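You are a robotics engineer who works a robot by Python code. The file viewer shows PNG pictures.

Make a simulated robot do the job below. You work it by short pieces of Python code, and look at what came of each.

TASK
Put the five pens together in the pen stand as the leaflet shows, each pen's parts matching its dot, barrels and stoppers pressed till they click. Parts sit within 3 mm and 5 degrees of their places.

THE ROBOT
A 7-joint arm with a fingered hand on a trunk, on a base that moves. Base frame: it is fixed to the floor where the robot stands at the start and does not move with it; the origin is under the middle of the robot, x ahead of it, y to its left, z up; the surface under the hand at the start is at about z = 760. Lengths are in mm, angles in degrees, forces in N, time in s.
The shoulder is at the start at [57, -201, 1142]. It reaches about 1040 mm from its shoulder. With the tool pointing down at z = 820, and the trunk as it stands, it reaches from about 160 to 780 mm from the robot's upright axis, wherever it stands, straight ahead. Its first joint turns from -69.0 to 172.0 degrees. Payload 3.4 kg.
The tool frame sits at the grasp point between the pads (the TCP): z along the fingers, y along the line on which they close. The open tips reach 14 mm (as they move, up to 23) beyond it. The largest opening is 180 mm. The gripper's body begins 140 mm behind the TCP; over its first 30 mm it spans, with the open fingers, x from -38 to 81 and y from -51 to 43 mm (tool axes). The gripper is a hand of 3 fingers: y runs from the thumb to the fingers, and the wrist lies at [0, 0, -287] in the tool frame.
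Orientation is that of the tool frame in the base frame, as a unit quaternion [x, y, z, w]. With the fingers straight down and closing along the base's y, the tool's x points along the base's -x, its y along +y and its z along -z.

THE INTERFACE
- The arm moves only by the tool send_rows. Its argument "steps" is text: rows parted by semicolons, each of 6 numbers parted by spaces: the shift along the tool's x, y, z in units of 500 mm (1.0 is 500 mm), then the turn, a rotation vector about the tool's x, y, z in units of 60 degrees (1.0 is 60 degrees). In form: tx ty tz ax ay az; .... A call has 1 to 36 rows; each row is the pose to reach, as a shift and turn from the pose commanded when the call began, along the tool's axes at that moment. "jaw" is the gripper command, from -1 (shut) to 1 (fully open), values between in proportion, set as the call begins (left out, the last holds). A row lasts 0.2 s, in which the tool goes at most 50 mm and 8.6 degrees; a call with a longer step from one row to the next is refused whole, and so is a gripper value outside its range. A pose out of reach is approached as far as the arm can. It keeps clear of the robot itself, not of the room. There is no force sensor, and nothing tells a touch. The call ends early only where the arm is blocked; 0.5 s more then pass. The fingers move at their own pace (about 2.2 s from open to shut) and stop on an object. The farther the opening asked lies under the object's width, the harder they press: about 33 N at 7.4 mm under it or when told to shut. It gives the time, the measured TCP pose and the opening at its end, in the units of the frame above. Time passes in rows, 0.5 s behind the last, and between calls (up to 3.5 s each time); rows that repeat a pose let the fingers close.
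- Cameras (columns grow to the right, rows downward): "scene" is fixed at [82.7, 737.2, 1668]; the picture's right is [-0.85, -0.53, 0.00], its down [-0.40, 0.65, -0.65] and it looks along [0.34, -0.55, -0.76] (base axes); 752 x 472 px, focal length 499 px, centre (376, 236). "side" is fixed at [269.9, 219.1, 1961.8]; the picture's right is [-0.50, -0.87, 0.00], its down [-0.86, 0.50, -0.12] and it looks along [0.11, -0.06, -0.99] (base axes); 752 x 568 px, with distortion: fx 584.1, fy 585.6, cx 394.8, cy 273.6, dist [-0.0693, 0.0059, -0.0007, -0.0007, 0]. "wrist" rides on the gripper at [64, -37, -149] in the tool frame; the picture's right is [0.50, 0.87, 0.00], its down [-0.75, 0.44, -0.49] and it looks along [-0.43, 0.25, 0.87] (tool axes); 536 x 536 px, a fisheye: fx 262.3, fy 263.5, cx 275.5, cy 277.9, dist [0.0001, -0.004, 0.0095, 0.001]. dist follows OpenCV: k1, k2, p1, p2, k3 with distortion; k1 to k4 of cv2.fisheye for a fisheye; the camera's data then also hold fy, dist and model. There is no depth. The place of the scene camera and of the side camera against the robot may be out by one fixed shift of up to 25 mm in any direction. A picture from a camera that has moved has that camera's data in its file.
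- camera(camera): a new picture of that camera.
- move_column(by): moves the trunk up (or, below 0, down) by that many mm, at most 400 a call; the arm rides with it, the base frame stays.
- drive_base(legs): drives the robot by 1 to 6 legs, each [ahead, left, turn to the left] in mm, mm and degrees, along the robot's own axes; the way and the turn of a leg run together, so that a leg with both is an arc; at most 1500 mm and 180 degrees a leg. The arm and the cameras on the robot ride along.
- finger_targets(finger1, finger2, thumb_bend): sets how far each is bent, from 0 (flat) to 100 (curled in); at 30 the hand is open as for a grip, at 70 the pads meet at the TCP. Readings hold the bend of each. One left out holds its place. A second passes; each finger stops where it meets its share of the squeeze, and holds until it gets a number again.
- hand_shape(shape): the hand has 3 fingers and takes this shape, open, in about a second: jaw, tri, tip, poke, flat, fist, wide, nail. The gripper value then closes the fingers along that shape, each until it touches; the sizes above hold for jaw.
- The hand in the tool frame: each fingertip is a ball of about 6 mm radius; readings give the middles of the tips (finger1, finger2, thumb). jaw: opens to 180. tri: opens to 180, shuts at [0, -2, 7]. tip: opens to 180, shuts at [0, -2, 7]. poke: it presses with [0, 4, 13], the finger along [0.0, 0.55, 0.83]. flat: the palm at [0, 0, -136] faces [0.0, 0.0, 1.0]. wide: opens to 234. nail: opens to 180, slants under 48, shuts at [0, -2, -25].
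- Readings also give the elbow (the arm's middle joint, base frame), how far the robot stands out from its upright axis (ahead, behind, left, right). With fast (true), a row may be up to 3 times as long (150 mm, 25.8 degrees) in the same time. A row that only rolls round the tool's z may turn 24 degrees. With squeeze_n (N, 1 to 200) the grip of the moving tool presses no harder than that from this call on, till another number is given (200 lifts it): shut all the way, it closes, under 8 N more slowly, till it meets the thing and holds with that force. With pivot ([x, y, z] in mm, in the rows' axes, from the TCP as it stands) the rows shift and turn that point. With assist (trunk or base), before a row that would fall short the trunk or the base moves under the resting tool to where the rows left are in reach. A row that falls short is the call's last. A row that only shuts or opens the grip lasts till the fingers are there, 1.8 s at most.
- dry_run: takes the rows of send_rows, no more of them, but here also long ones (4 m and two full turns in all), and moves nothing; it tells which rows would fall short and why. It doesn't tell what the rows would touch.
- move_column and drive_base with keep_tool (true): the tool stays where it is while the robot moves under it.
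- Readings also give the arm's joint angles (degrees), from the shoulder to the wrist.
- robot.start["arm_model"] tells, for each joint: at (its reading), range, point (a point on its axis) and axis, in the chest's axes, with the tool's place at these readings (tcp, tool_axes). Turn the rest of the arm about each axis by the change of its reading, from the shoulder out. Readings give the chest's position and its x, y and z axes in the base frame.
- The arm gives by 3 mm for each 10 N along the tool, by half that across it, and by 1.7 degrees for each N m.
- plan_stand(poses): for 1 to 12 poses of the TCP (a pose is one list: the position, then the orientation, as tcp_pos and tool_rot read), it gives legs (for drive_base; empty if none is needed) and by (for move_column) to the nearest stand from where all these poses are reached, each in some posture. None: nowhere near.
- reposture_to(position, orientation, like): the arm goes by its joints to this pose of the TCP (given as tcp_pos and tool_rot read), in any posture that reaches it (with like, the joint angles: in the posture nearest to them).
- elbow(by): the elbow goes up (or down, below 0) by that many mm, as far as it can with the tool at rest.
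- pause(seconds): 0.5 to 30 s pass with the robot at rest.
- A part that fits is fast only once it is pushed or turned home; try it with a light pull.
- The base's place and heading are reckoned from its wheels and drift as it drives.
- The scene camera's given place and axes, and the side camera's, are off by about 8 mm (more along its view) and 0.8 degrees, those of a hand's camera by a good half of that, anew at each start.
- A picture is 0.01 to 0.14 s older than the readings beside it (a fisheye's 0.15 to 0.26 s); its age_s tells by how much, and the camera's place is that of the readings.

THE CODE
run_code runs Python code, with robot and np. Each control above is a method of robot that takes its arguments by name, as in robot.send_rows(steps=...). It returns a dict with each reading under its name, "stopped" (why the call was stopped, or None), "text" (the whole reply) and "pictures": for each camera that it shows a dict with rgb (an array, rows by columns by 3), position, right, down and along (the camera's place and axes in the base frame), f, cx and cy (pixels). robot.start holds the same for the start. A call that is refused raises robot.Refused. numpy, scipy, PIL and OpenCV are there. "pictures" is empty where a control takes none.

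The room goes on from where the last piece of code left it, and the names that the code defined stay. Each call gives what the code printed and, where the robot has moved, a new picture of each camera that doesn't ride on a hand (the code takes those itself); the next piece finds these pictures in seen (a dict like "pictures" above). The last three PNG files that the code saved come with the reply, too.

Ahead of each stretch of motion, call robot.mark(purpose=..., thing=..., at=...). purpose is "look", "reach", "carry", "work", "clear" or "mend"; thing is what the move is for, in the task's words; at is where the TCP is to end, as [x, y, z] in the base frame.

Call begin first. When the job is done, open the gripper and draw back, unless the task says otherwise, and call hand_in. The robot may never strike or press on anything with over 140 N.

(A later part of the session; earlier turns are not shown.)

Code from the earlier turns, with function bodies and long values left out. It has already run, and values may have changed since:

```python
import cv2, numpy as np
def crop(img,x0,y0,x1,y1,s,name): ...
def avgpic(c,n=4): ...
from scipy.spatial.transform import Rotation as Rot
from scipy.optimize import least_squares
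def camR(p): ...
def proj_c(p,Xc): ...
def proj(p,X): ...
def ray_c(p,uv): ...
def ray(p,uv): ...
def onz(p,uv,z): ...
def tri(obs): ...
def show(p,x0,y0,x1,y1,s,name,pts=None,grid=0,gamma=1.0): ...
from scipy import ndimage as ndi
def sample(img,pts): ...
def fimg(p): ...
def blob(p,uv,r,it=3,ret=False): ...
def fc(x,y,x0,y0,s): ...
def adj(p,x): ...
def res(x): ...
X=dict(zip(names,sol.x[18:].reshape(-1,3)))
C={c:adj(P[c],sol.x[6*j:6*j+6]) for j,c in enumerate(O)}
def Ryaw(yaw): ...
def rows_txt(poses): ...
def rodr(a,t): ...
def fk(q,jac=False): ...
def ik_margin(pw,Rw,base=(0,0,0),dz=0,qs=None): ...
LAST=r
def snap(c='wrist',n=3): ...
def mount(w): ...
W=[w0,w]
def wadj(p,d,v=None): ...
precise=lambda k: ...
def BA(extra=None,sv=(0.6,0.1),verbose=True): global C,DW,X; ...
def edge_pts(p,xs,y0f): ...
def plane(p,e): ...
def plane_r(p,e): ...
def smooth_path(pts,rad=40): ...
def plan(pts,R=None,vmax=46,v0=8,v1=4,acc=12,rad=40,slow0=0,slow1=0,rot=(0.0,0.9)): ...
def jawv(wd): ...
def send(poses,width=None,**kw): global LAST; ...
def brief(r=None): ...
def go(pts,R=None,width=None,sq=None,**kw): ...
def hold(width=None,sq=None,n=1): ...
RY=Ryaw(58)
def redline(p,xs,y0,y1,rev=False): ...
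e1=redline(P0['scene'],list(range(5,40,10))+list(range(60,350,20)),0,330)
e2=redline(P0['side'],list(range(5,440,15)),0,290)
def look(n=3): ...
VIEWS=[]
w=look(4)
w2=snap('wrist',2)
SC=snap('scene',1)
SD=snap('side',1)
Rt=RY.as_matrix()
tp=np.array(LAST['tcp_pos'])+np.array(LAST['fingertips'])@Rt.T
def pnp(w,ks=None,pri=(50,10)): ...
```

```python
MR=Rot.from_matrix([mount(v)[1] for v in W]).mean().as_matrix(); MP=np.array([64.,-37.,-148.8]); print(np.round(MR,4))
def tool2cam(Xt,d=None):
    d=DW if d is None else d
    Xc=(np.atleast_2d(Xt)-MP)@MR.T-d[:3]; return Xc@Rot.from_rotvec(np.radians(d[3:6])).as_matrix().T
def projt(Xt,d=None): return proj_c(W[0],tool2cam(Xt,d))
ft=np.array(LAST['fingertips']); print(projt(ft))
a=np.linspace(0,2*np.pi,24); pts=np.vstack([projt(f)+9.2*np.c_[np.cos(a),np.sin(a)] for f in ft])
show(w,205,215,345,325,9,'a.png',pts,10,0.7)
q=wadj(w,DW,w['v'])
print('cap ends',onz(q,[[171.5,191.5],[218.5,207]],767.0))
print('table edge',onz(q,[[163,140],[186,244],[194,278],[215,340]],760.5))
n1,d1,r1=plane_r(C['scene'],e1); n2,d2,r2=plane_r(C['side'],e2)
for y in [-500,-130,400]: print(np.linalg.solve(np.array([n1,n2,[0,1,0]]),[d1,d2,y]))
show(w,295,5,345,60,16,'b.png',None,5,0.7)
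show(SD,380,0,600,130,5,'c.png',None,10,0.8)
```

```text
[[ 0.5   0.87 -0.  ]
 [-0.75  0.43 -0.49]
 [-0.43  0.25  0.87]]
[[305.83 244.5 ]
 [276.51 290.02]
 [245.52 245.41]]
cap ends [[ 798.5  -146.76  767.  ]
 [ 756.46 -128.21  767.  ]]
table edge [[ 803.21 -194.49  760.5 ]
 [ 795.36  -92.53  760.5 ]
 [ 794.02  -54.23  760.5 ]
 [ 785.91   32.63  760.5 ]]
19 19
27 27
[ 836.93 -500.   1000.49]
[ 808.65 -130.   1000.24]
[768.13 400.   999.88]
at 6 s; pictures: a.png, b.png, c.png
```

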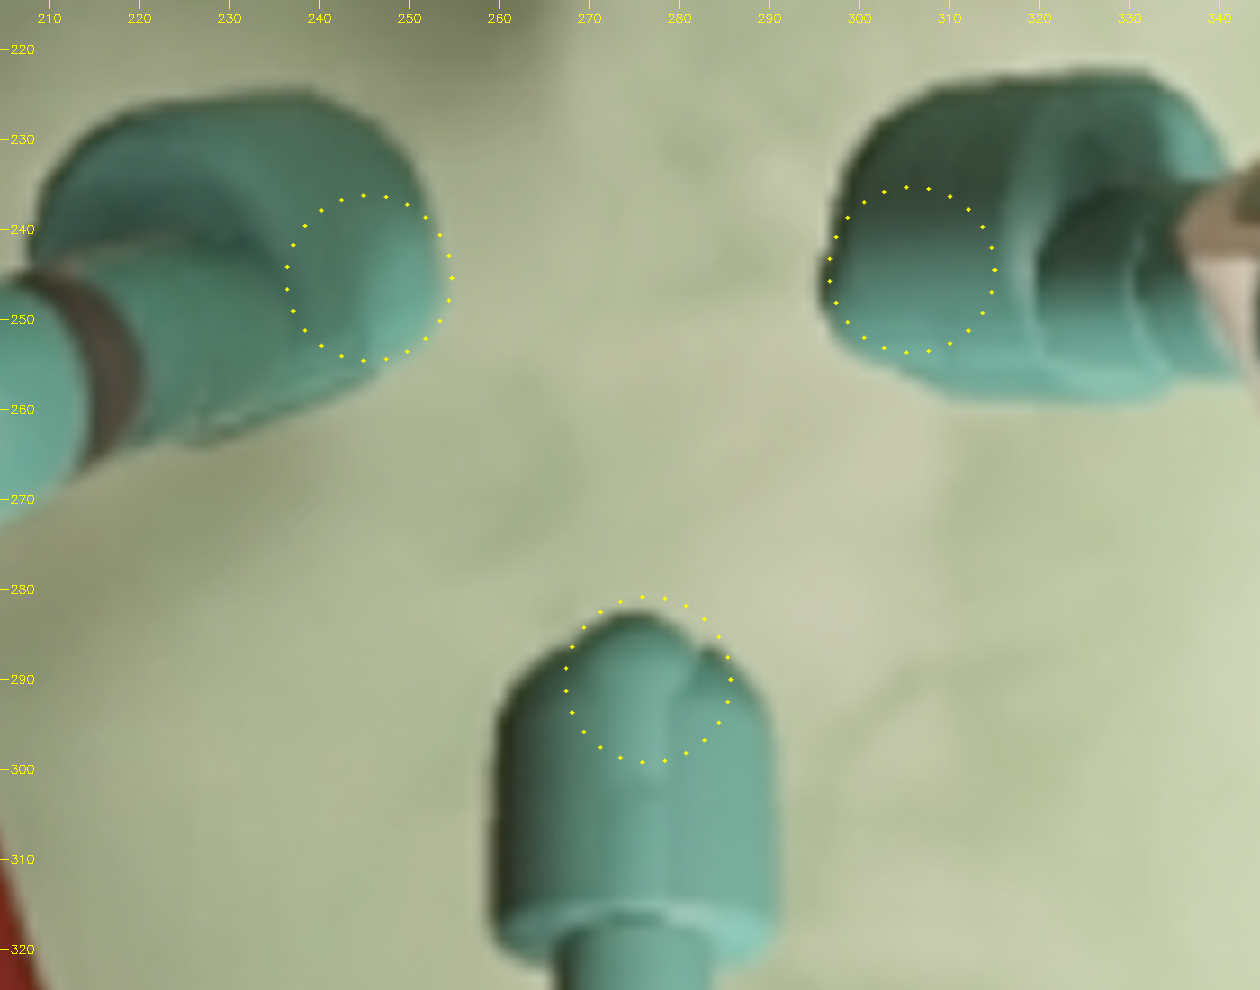

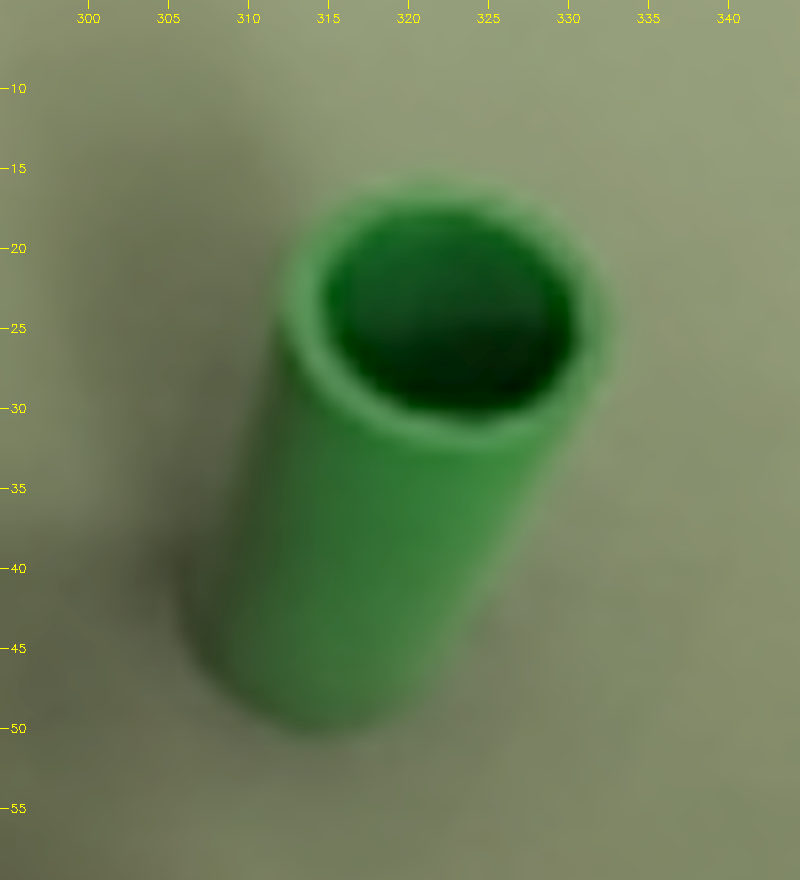

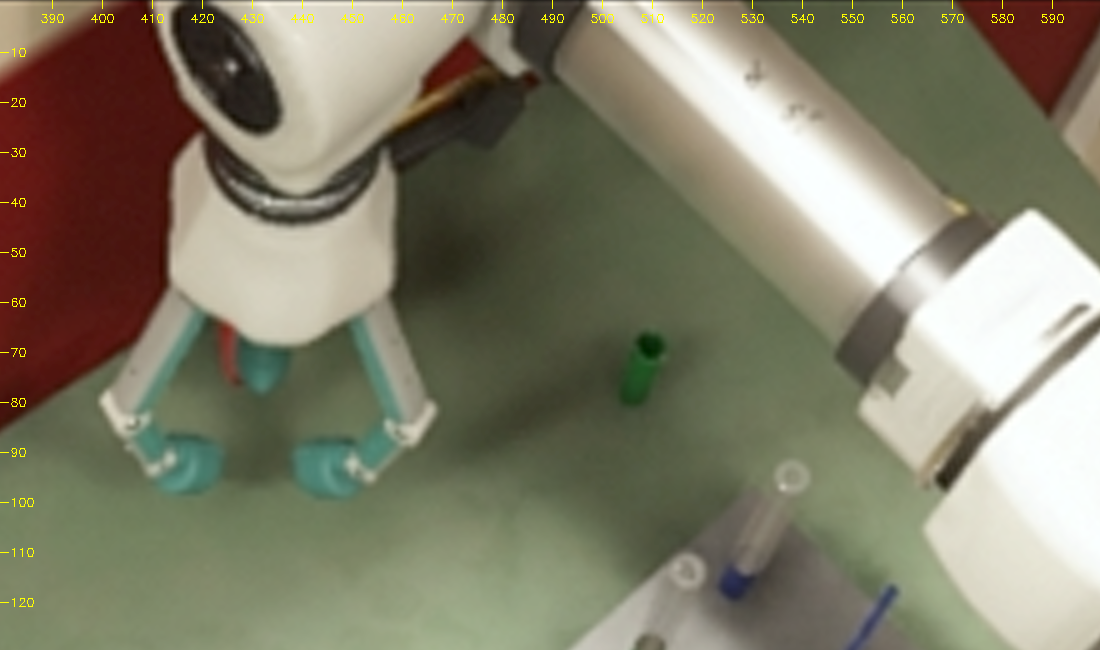

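```python
robot.mark(purpose='reach',thing='green cap',at=[669,-271,803])
go([[690,-190,856],[669,-270.7,845]],width=36,rad=80,vmax=36,acc=9,v0=6,v1=4)
w=look(4); print(mount(w)[0])
q=wadj(w,DW); ks=list(X); show(w,0,0,536,536,2.4,'a.png',proj(q,np.array([X[k] for k in ks])),20)
```

```text
t 8.3 cmd [ 669.  -270.7  845. ] tcp-cmd [0.6 0.1 1.9] rot [0.   0.   0.05] w 35.4 tips [[21.5, 11.8, 7.6], [-21.4, 13.3, 7.1], [-0.1, -24.4, 7.5]] q [94.9, 51.8, -84.8, 49.3, -93.5, 91.4, 29.6]
[  64.45  -36.3  -147.9 ]
at 8 s; pictures: scene, side, a.png
```

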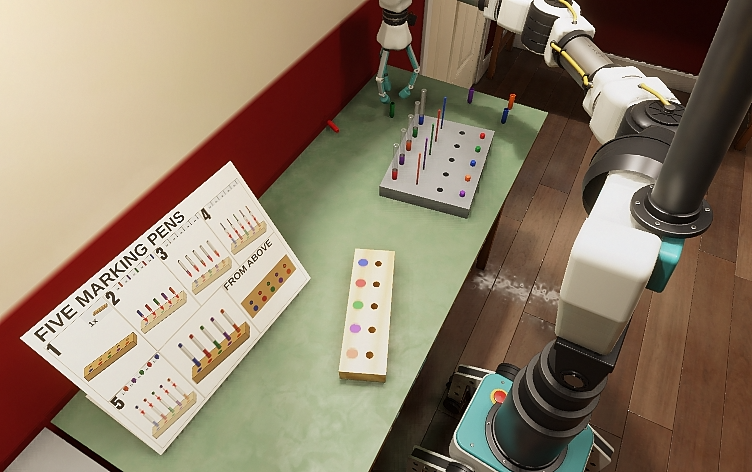

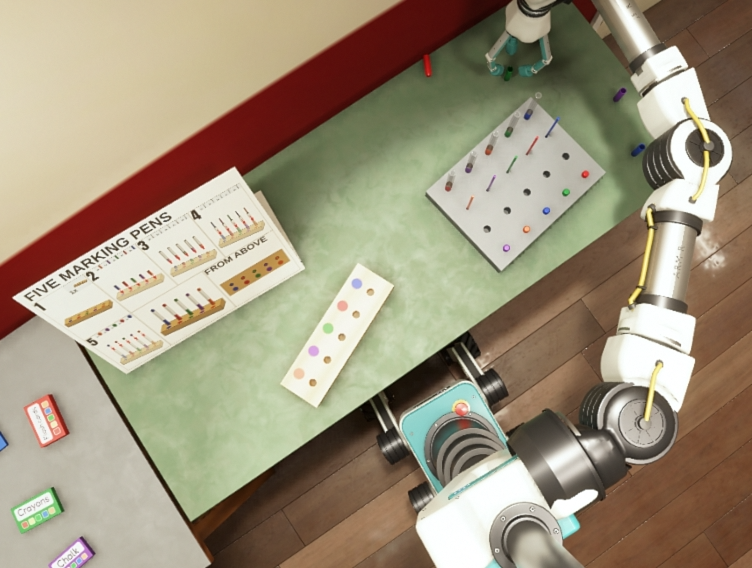

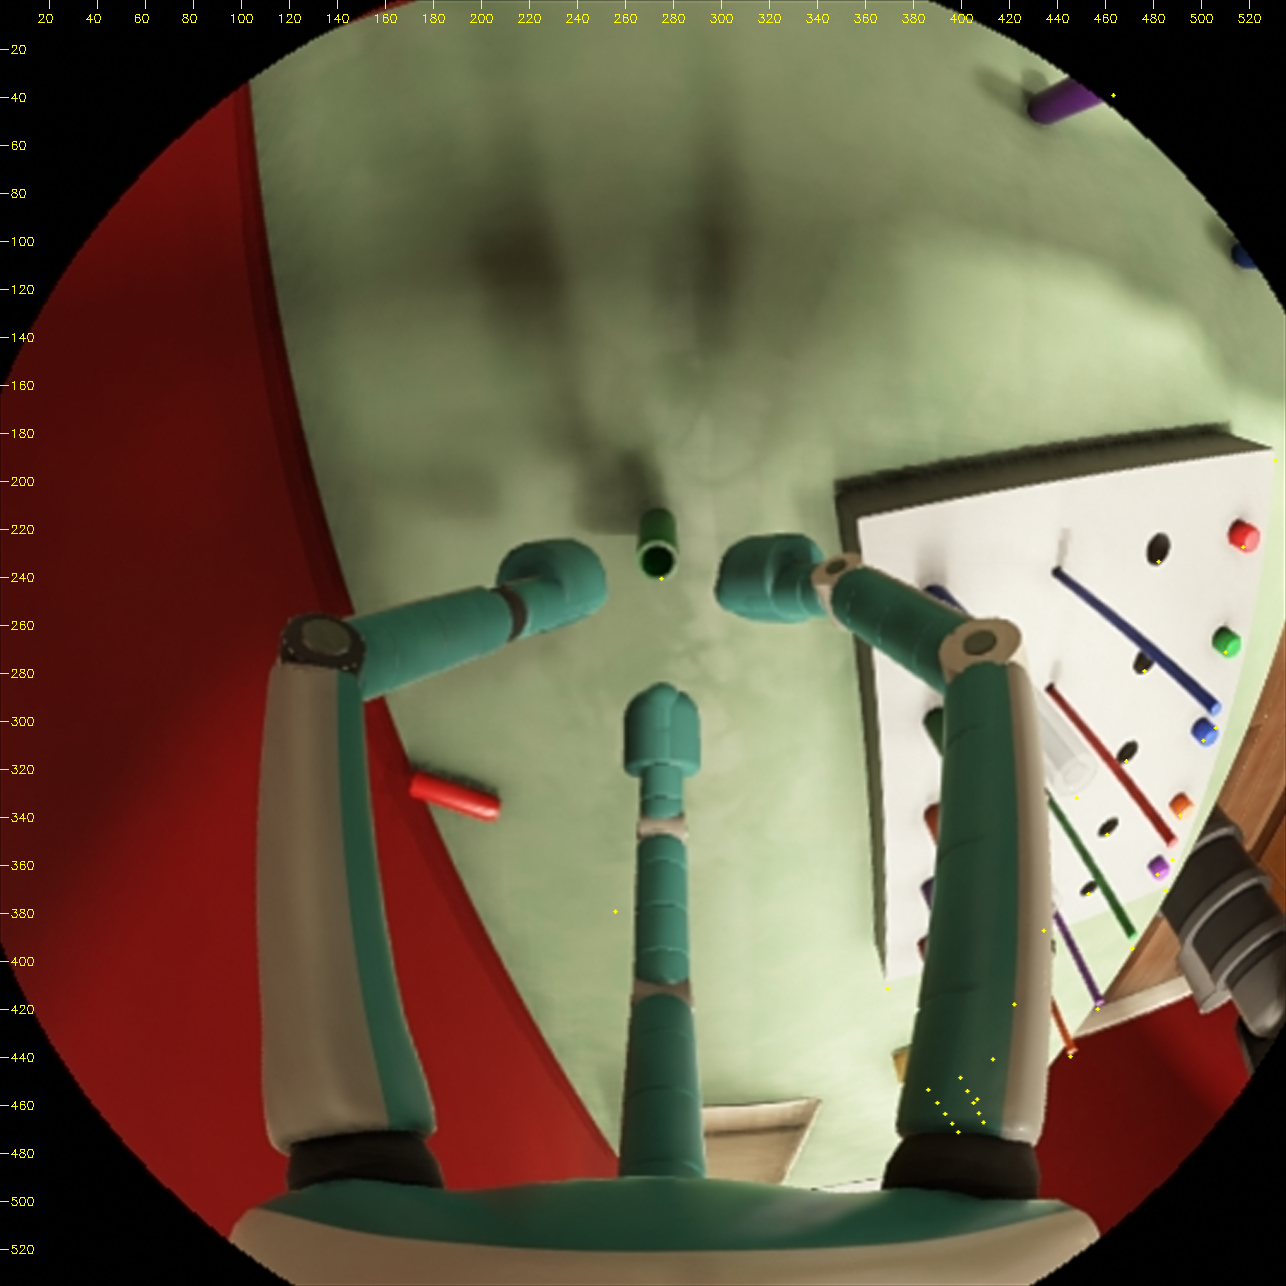

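```python
def blob2(p,uv,ax,it=2):
    """like blob, for a slanted ellipse: ax = 2x2 matrix that takes the unit circle to the outline"""
    c=np.array(uv,float); f=fimg(p); ang=np.linspace(0,2*np.pi,48,endpoint=False); D=np.stack([np.cos(ang),np.sin(ang)],1)@ax.T
    L=np.linalg.norm(D,axis=1); U=D/L[:,None]
    for k in range(it+1):
        wd=2.5 if k==0 else 1.5
        s=np.arange(-wd-1,wd+1.01,0.1); pr=sample(f,c+D[:,None,:]+U[:,None,:]*s[None,:,None])
        g=np.linalg.norm(ndi.gaussian_filter1d(pr,3,axis=1,order=1),axis=2); g[:,np.abs(s)>wd]=0
        d=s[g.argmax(1)]; T=np.stack([-np.sin(ang),np.cos(ang)],1)@ax.T; N=np.c_[T[:,1],-T[:,0]]; N/=np.linalg.norm(N,axis=1)[:,None]; N*=np.sign((N*U).sum(1))[:,None]
        dn=d*(N*U).sum(1); A=np.c_[N,np.ones(len(N))]
        x=least_squares(lambda x:A@x-dn,np.zeros(3),loss='cauchy',f_scale=0.2).x; c=c+x[:2]
    return c,x[2],np.median(np.abs(A@x-dn))
def circ(p,q,X3,rad,uv=None):
    c=proj(q,X3)[0]; ax=np.c_[(proj(q,X3+[rad,0,0])-proj(q,X3-[rad,0,0]))[0]/2,(proj(q,X3+[0,rad,0])-proj(q,X3-[0,rad,0]))[0]/2]
    return blob2(p,c if uv is None else uv,ax)
for k,uv in dict(rh0=(1158,549),rh2=(1127,752),rh3=(1108,827),rh4=(1089,889)).items():
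    o=circ(w,q,X[k],7.4,np.array(uv)/2.4-0.5); w['obs'][k]=o[0]; print(k,o)
o=circ(w,q,X['cG'],5.3,(273.6,233.3)); print(o); w['obs']['cG']=o[0]
W[2]['obs']['cG']=circ(W[2],wadj(W[2],DW,W[2]['v']),X['cG'],5.3,(322.6,24))[0]
for k,uv in dict(st0=(1244,536),st1=(1226,642),st2=(1205,732),st3=(1181,805),st4=(1158,867)).items(): w['obs'][k]=blob(w,np.array(uv)/2.4-0.5,5)
print(pnp(w))
W.append(w); BA(sv=(3,0.25))
for k in ['cR','cG','cP','cO','cB','h0','h4','rh0','rh4','bt0','bt4']: print(k,X[k])
for v in W[2:]: print(v['cmd'][0],v['position']-v['cmd'][1].apply(MP)-v['cmd'][0],v['rd']['robot x, y, heading'],v['rd']['chest position'],v['rd']['chest axes'])
show(w,240,195,310,265,14,'a.png',[w['obs']['cG']],5,0.7)
```

```text
rh0 (array([482.08, 228.32]), np.float64(-0.06891784452131067), np.float64(0.06332782517644586))
rh2 (array([469.31, 312.82]), np.float64(-0.23367994784491253), np.float64(0.12803478890663714))
rh3 (array([461.36, 344.18]), np.float64(-0.1909791376695665), np.float64(0.09249023126249949))
rh4 (array([453.55, 369.39]), np.float64(-0.15280629523498845), np.float64(0.14838372548435202))
(array([273.5 , 233.55]), np.float64(0.08320199152121407), np.float64(0.08967479917230167))
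(array([-2.17,  4.99,  2.28,  0.03, -0.32, -0.02]), {'rh0': array([0., 0.]), 'rh2': array([-0. ,  0.2]), 'rh3': array([-0., -0.]), 'rh4': array([ 0.1, -0. ]), 'cG': array([ 0., -0.]), 'st0': array([-0.2, -0.2]), 'st1': array([0.1, 0.1]), 'st2': array([ 0.1, -0. ]), 'st3': array([0.9, 2. ]), 'st4': array([-1.9, -1. ])})
[[  6.68   2.89 -26.18   0.66   0.86   0.3 ]
 [  7.54  -3.27 -19.98   0.17  -0.98  -0.18]
 [ -0.13  -1.92  -2.04   0.15  -0.03  -0.1 ]
 [ -0.34   2.85   1.22  -0.09  -0.02   0.06]
 [ -2.72  -0.51   0.82   0.2   -0.     0.02]
 [  2.19  -2.44  -1.92   0.02   0.01  -0.07]
 [  0.14   1.18   0.38  -0.02  -0.03   0.  ]]
rms 0.6332244869317173
scene [('k1', array([-0.9, -0. ]))]
side [('st4', array([-0.1,  0.9]))]
0 [('st3', array([-1. , -0.3])), ('bt4', array([0., 2.]))]
1 [('bt3', array([-0. ,  1.4])), ('bt4', array([-0.3, -1.2]))]
3 [('st4', array([-1.6, -0.2]))]
cR [ 698.77 -105.89  801.11]
cG [ 670.02 -274.4   800.46]
cP [ 511.79 -455.1   802.19]
cO [ 400.87 -493.77  799.69]
cB [ 391.22 -421.58  801.73]
h0 [412.47 208.99 791.33]
h4 [315.5  394.19 791.34]
rh0 [ 453.84 -278.13  788.85]
rh4 [405.11 -57.31 788.83]
bt0 [ 565.52 -252.58  895.2 ]
bt4 [516.77 -32.59 893.75]
[ 708. -108.  840.] [-1.46  2.38  1.6 ] [-8.4, 201.1, -0.1] [29.9, 194.7, 1142.1] [[0.9916, 0.0023, -0.1294], [-0.0017, 1.0, 0.0046], [0.1294, -0.0044, 0.9916]]
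[ 669.  -270.7  845. ] [-0.16  0.08  1.  ] [-8.5, 201.1, -0.1] [30.0, 193.3, 1142.9] [[0.9916, 0.0024, -0.129], [-0.0016, 1.0, 0.0057], [0.129, -0.0054, 0.9916]]
at 8 s; pictures: a.png
```

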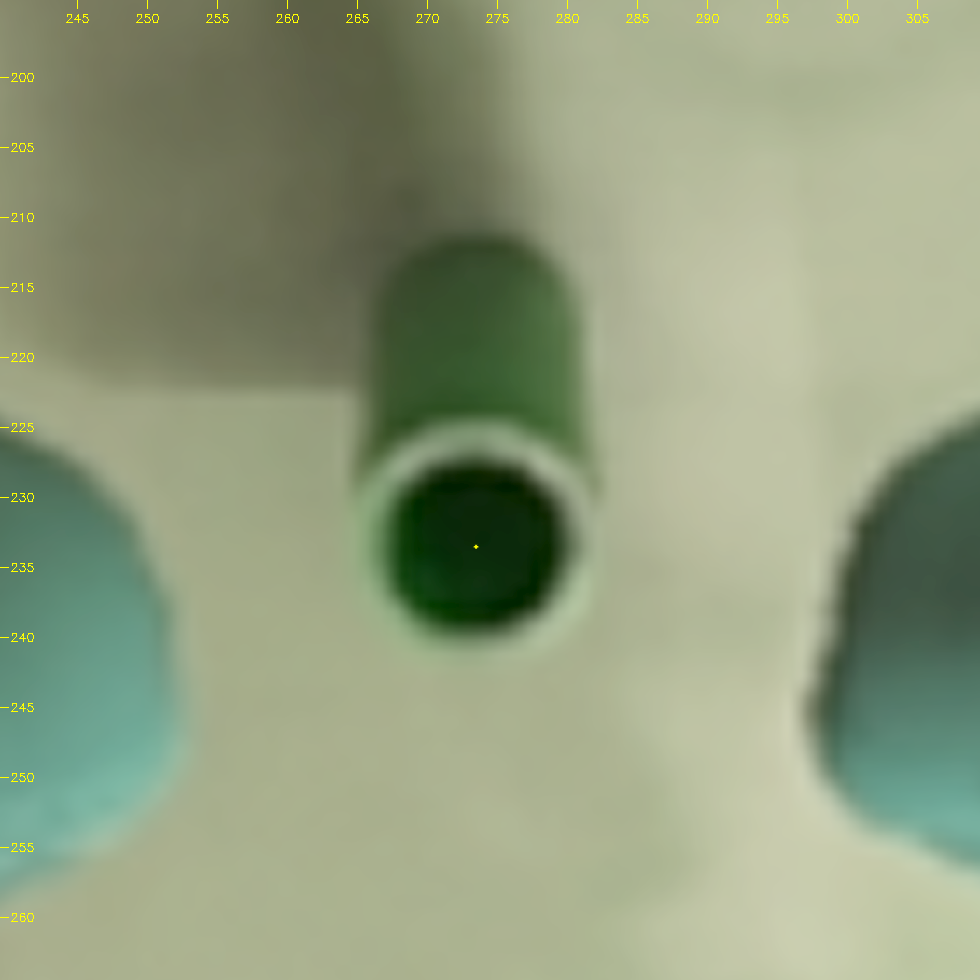

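```python
go([[670.0,-274.4,825],[670.0,-274.4,800]],rad=15,vmax=16,acc=5,v0=6,v1=4)
w=look(4); print(mount(w)[0])
ft=np.array(LAST['fingertips']); pts=np.vstack([projt(f)+[-1,0.7]+6*262.3/np.linalg.norm(tool2cam(f))*np.c_[np.cos(a),np.sin(a)] for f in ft]+[projt([0,0,z])+[-1,0.7] for z in [-5,0,7,45]])
show(w,215,205,335,315,10,'a.png',pts,10,0.7)
q=wadj(w,DW); ks=list(X); show(w,0,0,536,536,2,'b.png',proj(q,np.array([X[k] for k in ks])),20)
```

```text
t 9.9 cmd [ 670.  -274.4  800. ] tcp-cmd [ 0.2 -0.3  2.7] rot [0.   0.   0.05] w 35.4 tips [[21.5, 11.8, 7.6], [-21.4, 13.3, 7.1], [-0.1, -24.4, 7.5]] q [90.8, 51.1, -84.9, 47.5, -93.3, 87.2, 28.4]
[  63.73  -35.38 -148.2 ]
at 10 s; pictures: scene, side, a.png, b.png
```

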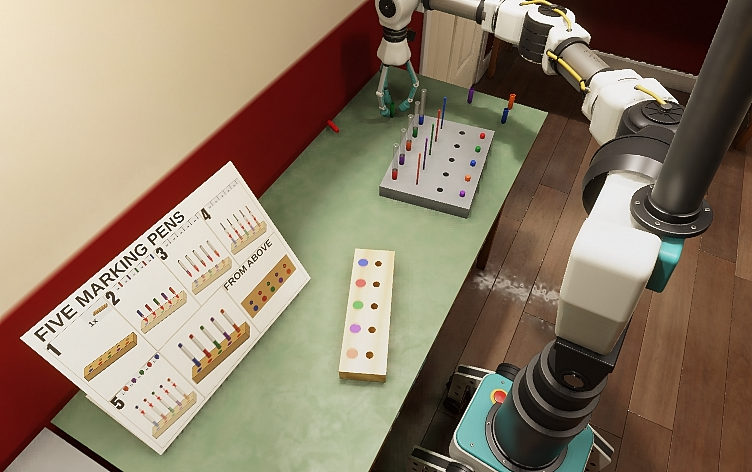

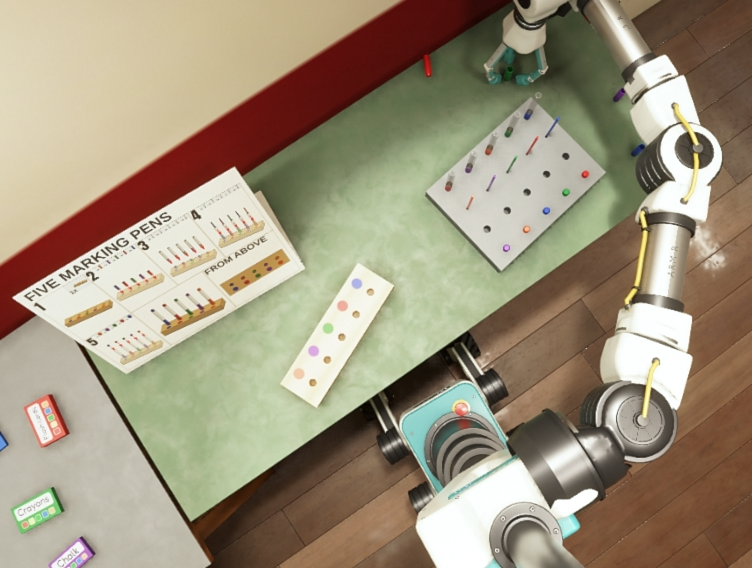

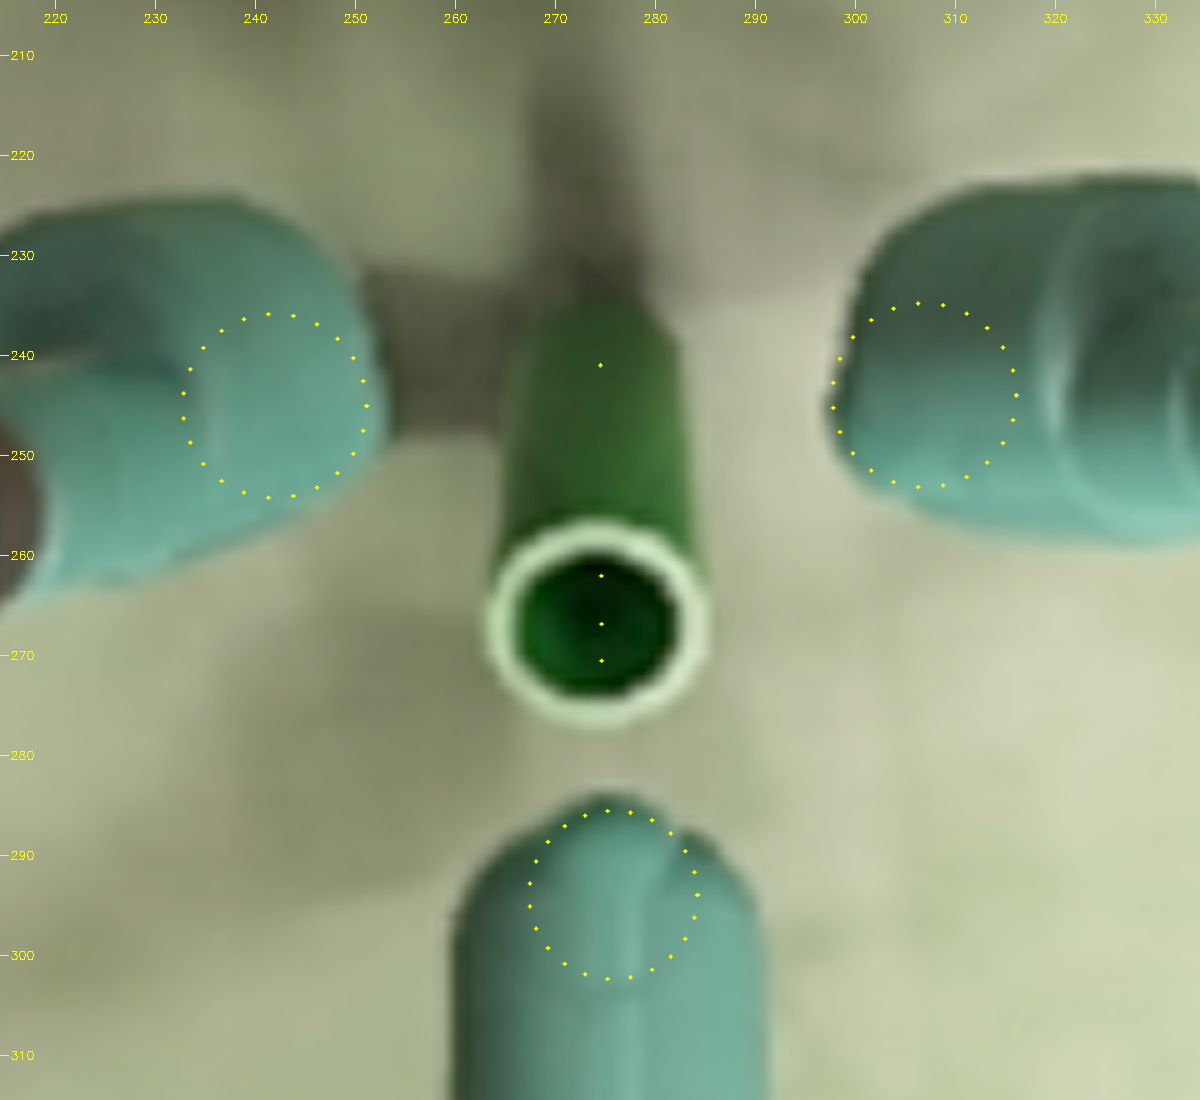

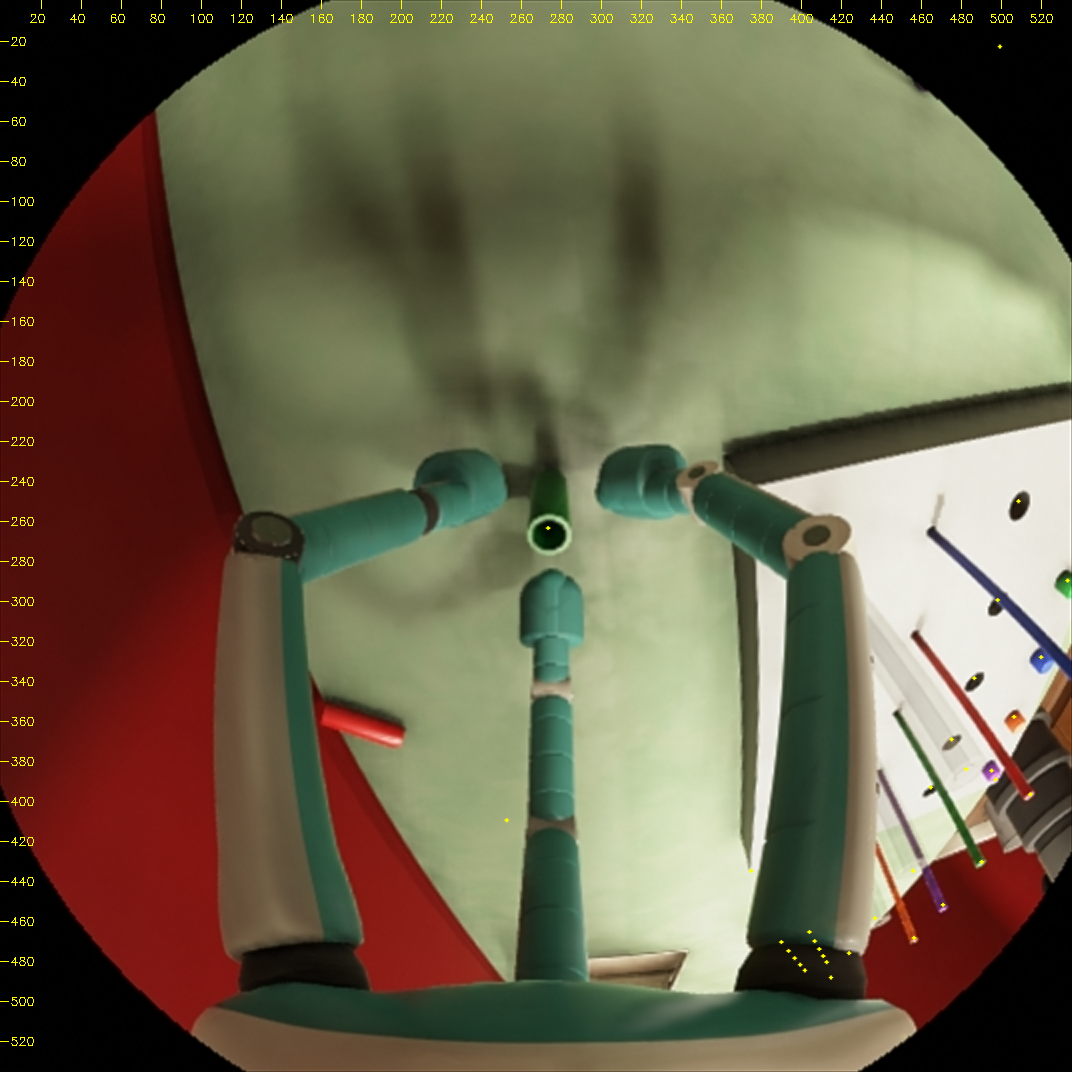

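```python
wpre=w
hold(width=0,sq=8)
w=look(4)
show(w,215,205,335,315,10,'a.png',None,10,0.7)
for v in (wpre,w): print(circ(v,wadj(v,DW),X['cG'],5.3,(274.3,266.9)))
print(LAST['bend'])
```

```text
t 11.4 cmd [ 670.  -274.4  800. ] tcp-cmd [0.4 0.7 3.9] rot [0.   0.   0.05] w 11.3 tips [[8.8, 6.4, 6.3], [-8.6, 6.3, 6.8], [0.0, -10.7, 6.9]] q [90.8, 51.1, -84.9, 47.5, -93.4, 87.2, 28.4]
(array([274.13, 267.09]), np.float64(0.2795592298505896), np.float64(0.10644822299889767))
(array([275.01, 268.2 ]), np.float64(0.14040293690057132), np.float64(0.06980005343938087))
[68.0, 68.0, 67.0]
at 11 s; pictures: scene, side, a.png
```

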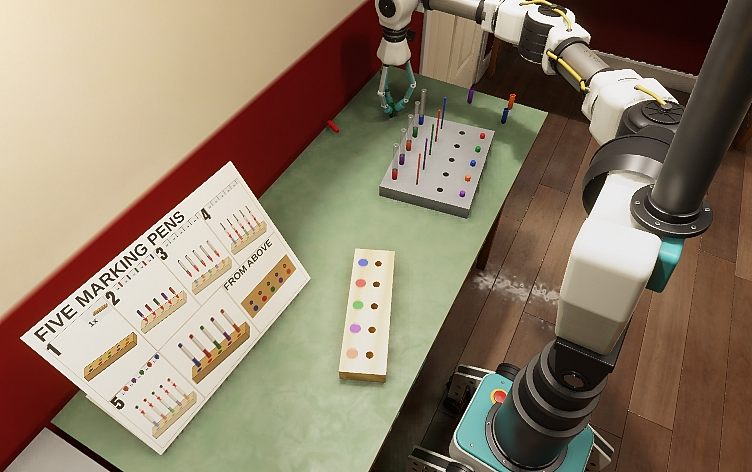

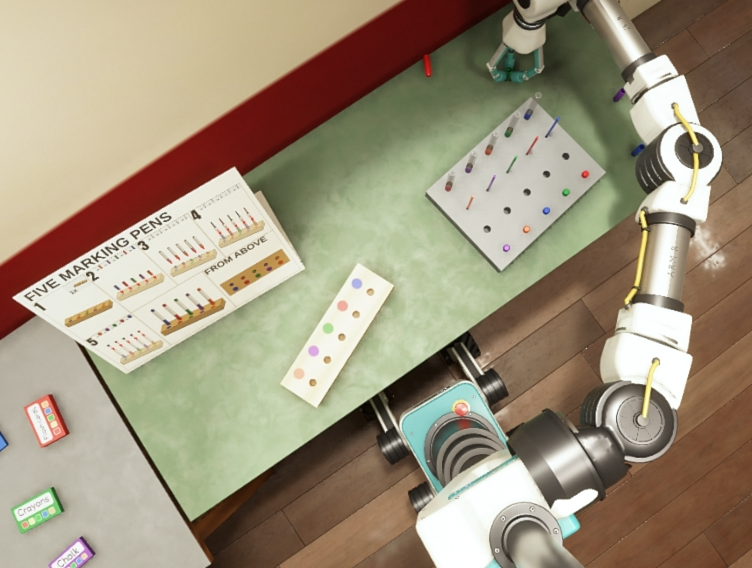

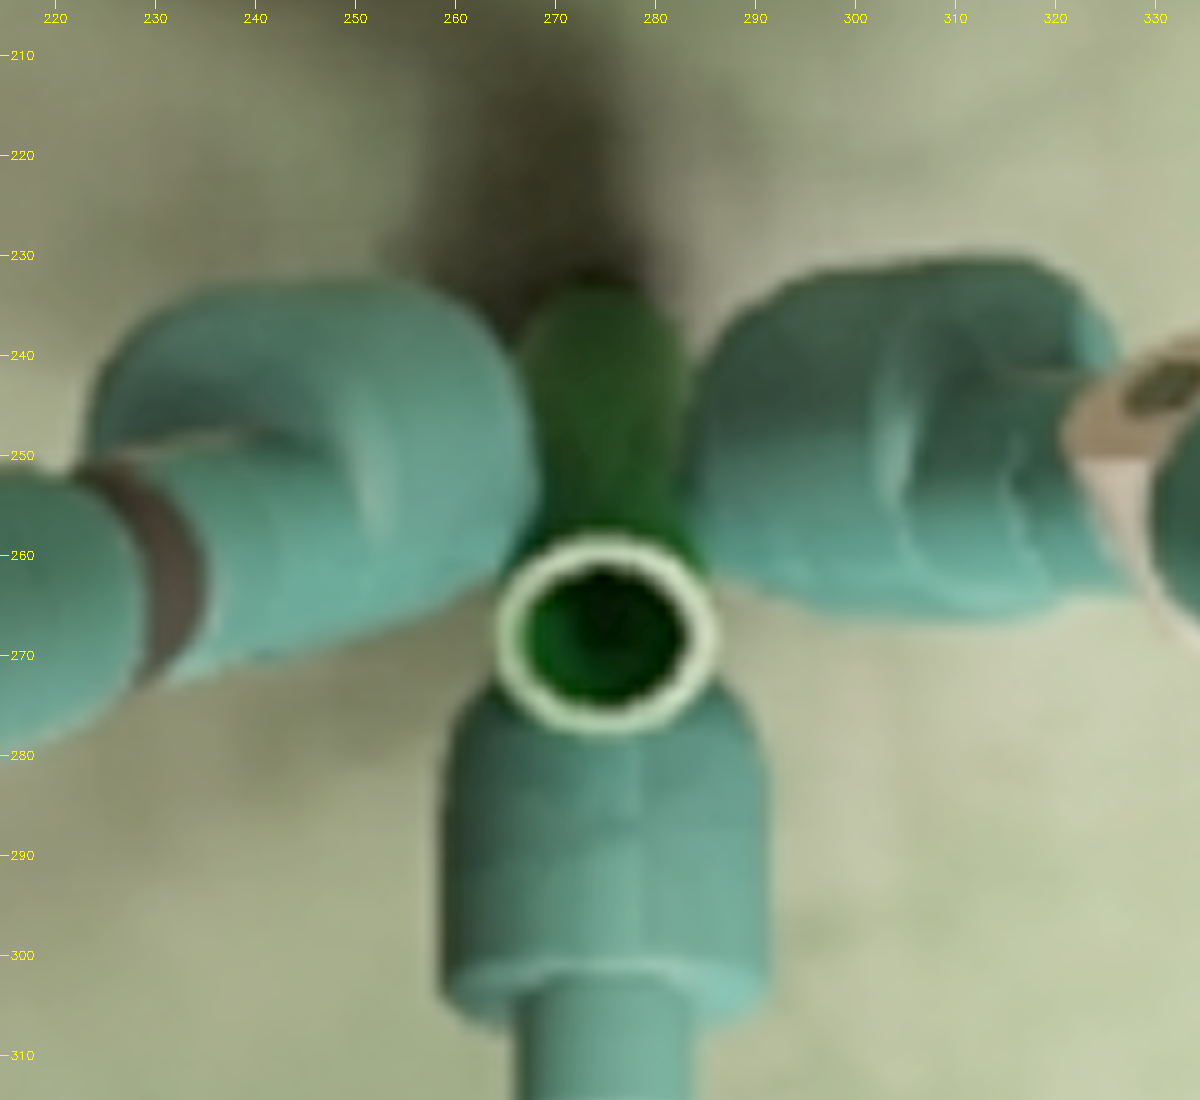

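```python
wgrip=w
h=X['h2']; print(h)
robot.mark(purpose='carry',thing='green cap',at=[h[0],h[1],820])
go([[672,-274,870],[645,-120,950],[470,140,950],[h[0],h[1],905],[h[0],h[1],856]],rad=[50,80,80,45],vmax=46,v0=7,v1=4,acc=11)
w=look(4)
q=wadj(w,DW); ks=list(X); show(w,0,0,536,536,2.4,'a.png',proj(q,np.array([X[k] for k in ks])),20)
show(w,215,195,335,305,10,'b.png',None,10,0.8)
```

```text
[363.97 301.6  791.33]
t 16.9 cmd [363.97 301.6  856.  ] tcp-cmd [-1.77 -1.    1.4 ] rot [0.   0.   0.05] w 10.5 tips [[9.0, 5.9, 7.0], [-9.1, 5.1, 7.7], [0.0, -10.7, 6.9]] q [96.4, 11.8, -88.8, 107.2, -90.4, 91.2, 127.5]
at 17 s; pictures: scene, side, a.png, b.png
```

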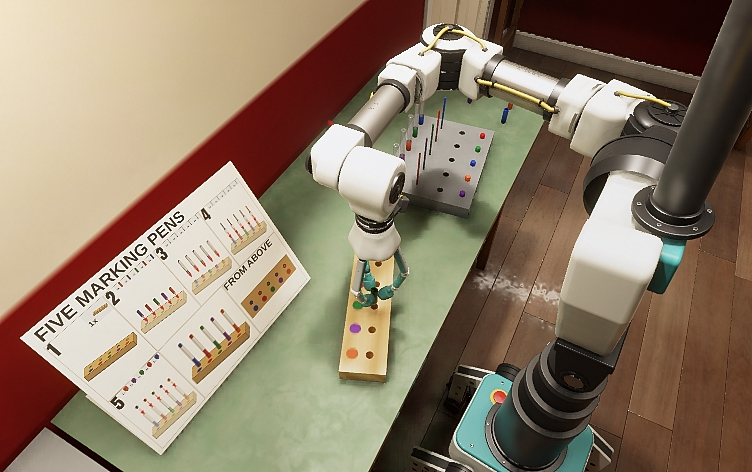

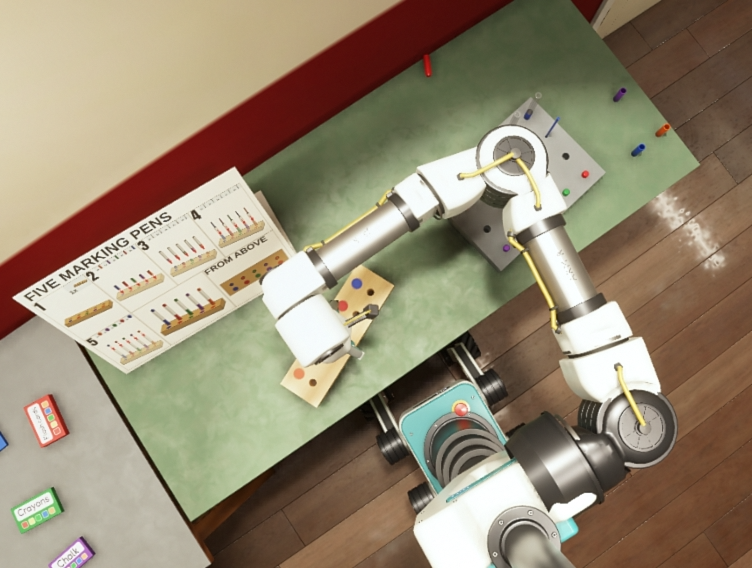

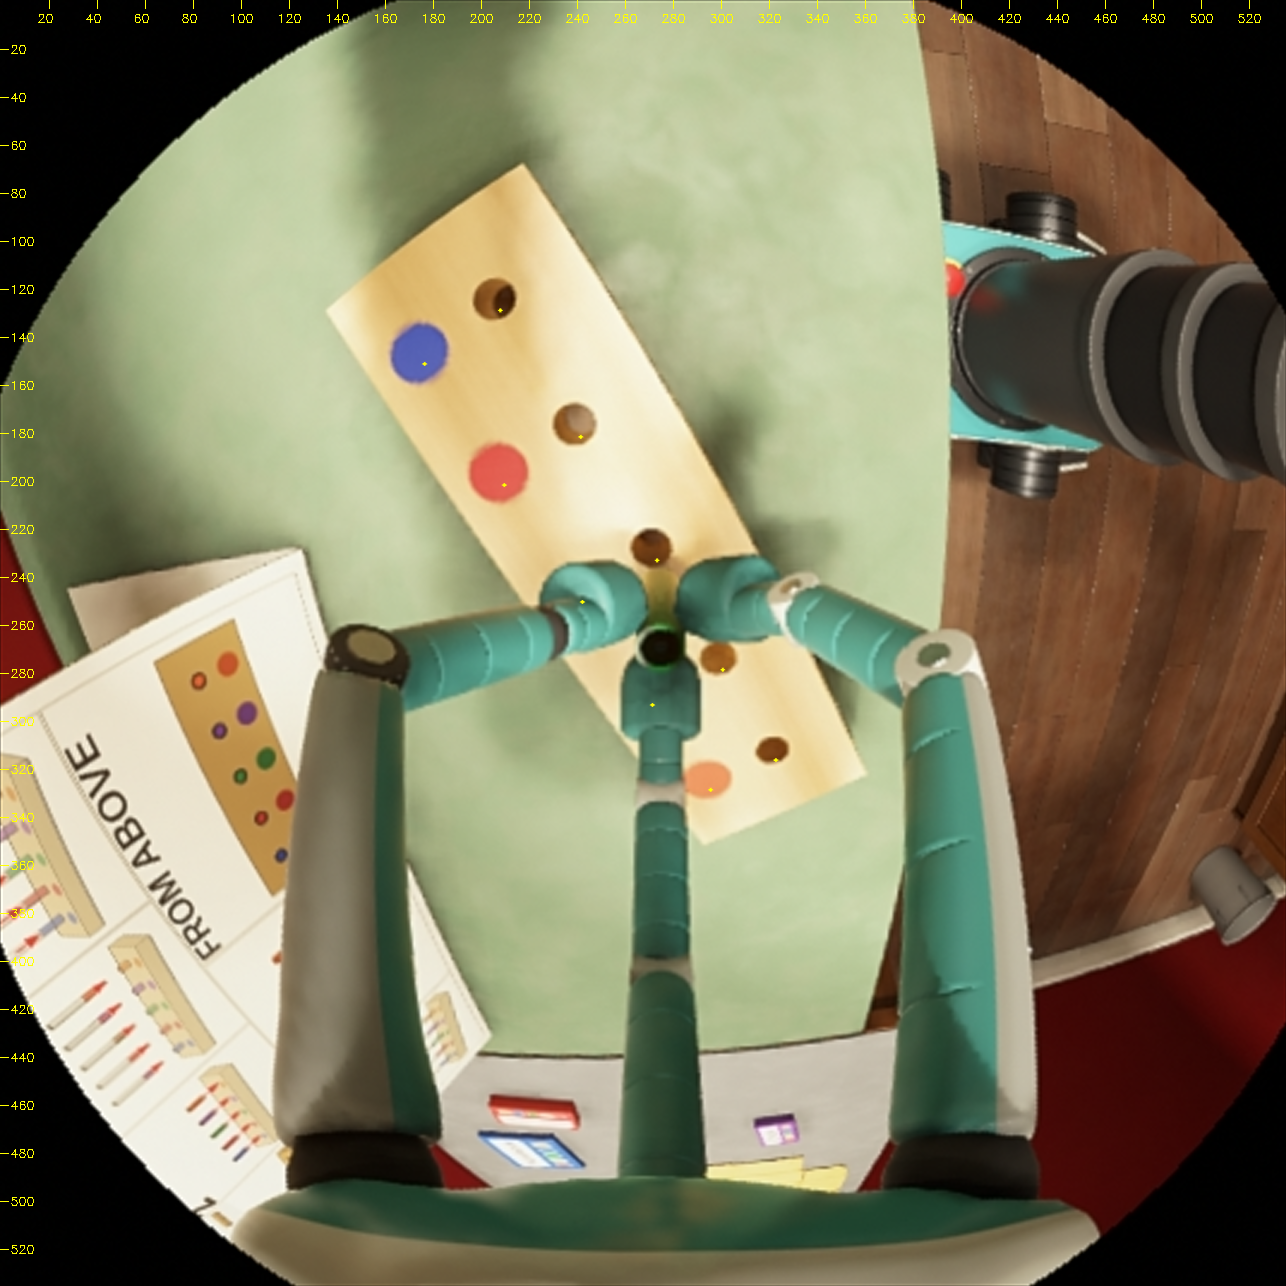

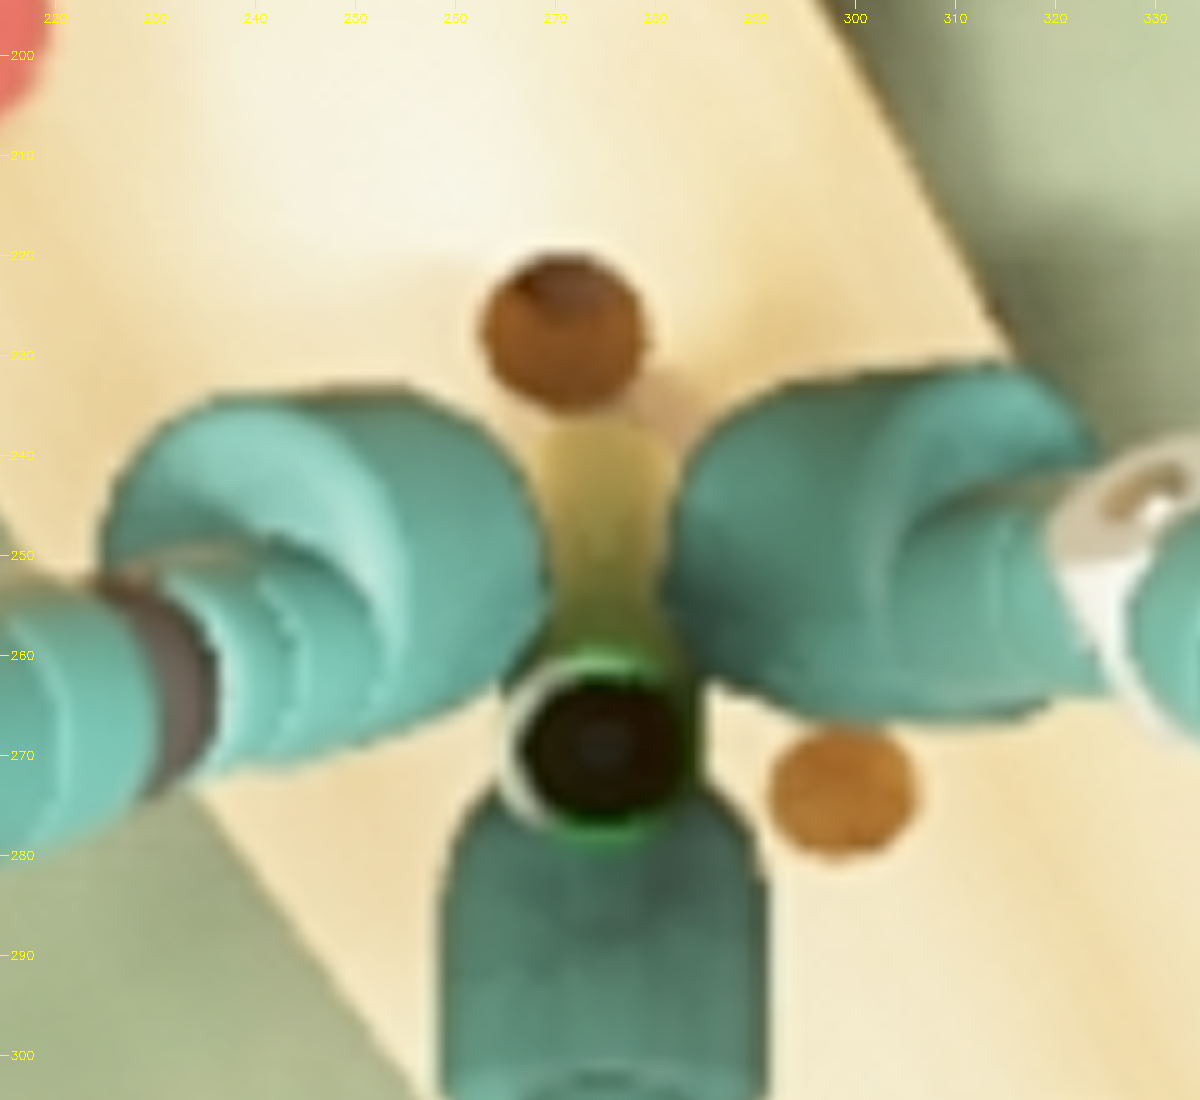

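```python
def usecmd(w):
    if 'cmd' in w and 'given' not in w:
        w['given']=(w['position'].copy(),camR(w))
        p,R=w['cmd']; w['position']=p+R.apply(MP); w['right'],w['down'],w['along']=MR@R.as_matrix().T
for v in VIEWS: usecmd(v)
RAD={'rh':7.3,'h':7.3,'d':10.5}
def lmrad(k): return RAD.get(k[:-1])
def detect(w,keys=None,srch=9,verbose=True,v0=None,tol=0.16):
    q=wadj(w,DW,v0); keys=keys or [k for k in X if lmrad(k)]
    g=ndi.gaussian_filter(w['rgb'].astype(float),(0.8,0.8,0)); gx=np.gradient(g,axis=1); gy=np.gradient(g,axis=0)
    ang=np.linspace(0,2*np.pi,24,endpoint=False); ks=[];PT=[];NN=[]
    for k in keys:
        pts=proj(q,X[k]+lmrad(k)*np.c_[np.cos(ang),np.sin(ang),0*ang]); c=pts.mean(0)
        if np.hypot(*(c-[275.5,277.9]))<275 and 12<c.min() and c.max()<523 and np.linalg.norm(pts-c,axis=1).min()>2.2:
            T=np.roll(pts,-1,0)-np.roll(pts,1,0); N=np.c_[T[:,1],-T[:,0]]; ks.append(k); PT.append(pts); NN.append(N/np.linalg.norm(N,axis=1)[:,None])
    PT=np.array(PT); NN=np.array(NN); best=(-1,None)
    for dx in np.arange(-srch,srch+.1,1):
        for dy in np.arange(-srch,srch+.1,1):
            I=np.clip(np.round(PT+[dx,dy]).astype(int),0,535); d=gx[I[...,1],I[...,0]]*NN[...,:1]+gy[I[...,1],I[...,0]]*NN[...,1:]
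            s=np.linalg.norm(d.mean(1),axis=-1).sum()
            if s>best[0]: best=(s,np.array([dx,dy]))
    sh=best[1]
    for it in range(2):
        obs={};info={}
        for k in ks:
            c0=proj(q,X[k])[0]+sh; c,dr,m=circ(w,q,X[k],lmrad(k),c0); info[k]=(round(dr,2),round(m,2))
            if m<tol and abs(dr)<0.6 and np.linalg.norm(c-c0)<(3 if it==0 else 1.0): obs[k]=c
        w['obs']={**{k:v for k,v in w['obs'].items() if not lmrad(k)},**obs}
        v,e=pnp(w,list(obs),pri=(10,0.25)); q=wadj(w,DW,v); sh=np.zeros(2)
    w['v']=v
    if verbose: print('v',v,'used',{k:info[k] for k in obs},'maxres',max(np.abs(x).max() for x in e.values()))
    return q
detect(w); detect(wpre)
wpre['obs']['cG']=np.array([274.13,267.09])
for v in W[:4]:
    for k in ['st3','st4','bt4','bt3']: v['obs'].pop(k,None)
W+= [wpre,w]; BA(sv=(2,0.2))
for k in ['cR','cG','cP','cO','cB','h0','h2','h4','rh0','rh4','bt0','bt4']: print(k,X[k])
print(np.linalg.norm(X['h4']-X['h0'])/4,np.linalg.norm(X['rh4']-X['rh0'])/4)
for v in VIEWS: print(v['cmd'][0],v['given'][0]-v['position'],np.array(v['rd']['tcp_pos'])-v['cmd'][0],np.degrees(Rot.from_matrix(v['given'][1].T@camR(v)).as_rotvec()))
```

```text
v [-3.84  3.16  2.5   0.02  0.01 -0.02] used {'d1': (np.float64(0.44), np.float64(0.15)), 'h0': (np.float64(0.05), np.float64(0.05)), 'h1': (np.float64(0.01), np.float64(0.09)), 'h3': (np.float64(-0.13), np.float64(0.13)), 'h4': (np.float64(-0.17), np.float64(0.07))} maxres 0.1
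v [-0.78 -0.77  1.43  0.03  0.01  0.03] used {'rh0': (np.float64(0.04), np.float64(0.05)), 'rh2': (np.float64(-0.07), np.float64(0.08)), 'rh3': (np.float64(0.02), np.float64(0.12))} maxres 0.0
[[ 11.59  -0.29 -30.64   0.68   0.8    0.21]
 [ 11.35  -2.95 -25.55   0.12  -1.    -0.27]
 [ -0.59  -0.87  -1.46   0.26   0.01  -0.16]
 [  0.91   2.96  -0.47  -0.09   0.02   0.05]
 [ -1.2   -0.7   -0.72   0.14   0.03   0.01]
 [  0.95  -1.04  -0.48   0.01  -0.06   0.01]
 [  0.44   1.25   0.65   0.07  -0.01  -0.04]
 [ -0.08  -0.82   0.23  -0.01   0.02  -0.01]
 [ -0.63   0.78   1.29   0.02   0.01  -0.02]]
rms 0.39800328666919066
scene [('k1', array([-0.8, -0. ]))]
cR [ 700.39 -105.69  801.24]
cG [ 671.51 -273.44  800.8 ]
cP [ 513.91 -453.46  801.58]
cO [ 403.42 -491.91  798.95]
cB [ 393.9  -419.89  801.09]
h0 [415.88 208.25 791.47]
h2 [367.76 300.44 791.48]
h4 [319.67 392.63 791.48]
rh0 [ 456.41 -276.85  788.65]
rh4 [408.18 -56.91 788.64]
bt0 [ 567.53 -251.59  894.62]
bt4 [519.29 -31.62 894.98]
51.99202621523011 56.29153367669104
[ 708. -108.  840.] [-1.46  2.38  1.6 ] [-0.5  0.   2. ] [0.   0.13 0.1 ]
[ 669.  -270.7  845. ] [-0.16  0.08  1.  ] [0.6 0.1 1.9] [ 0.15  0.15 -0.03]
[ 670.  -274.4  800. ] [-0.96  0.78  2.1 ] [ 0.2 -0.3  2.7] [0.11 0.12 0.01]
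[ 670.  -274.4  800. ] [-0.46  0.08  1.5 ] [0.4 0.7 3.9] [0.12 0.01 0.03]
[363.97 301.6  856.  ] [-1.64 -1.22  1.1 ] [-1.77 -1.    1.4 ] [-0.01  0.05  0.12]
at 17 s; pictures: none, as the robot has not moved
```

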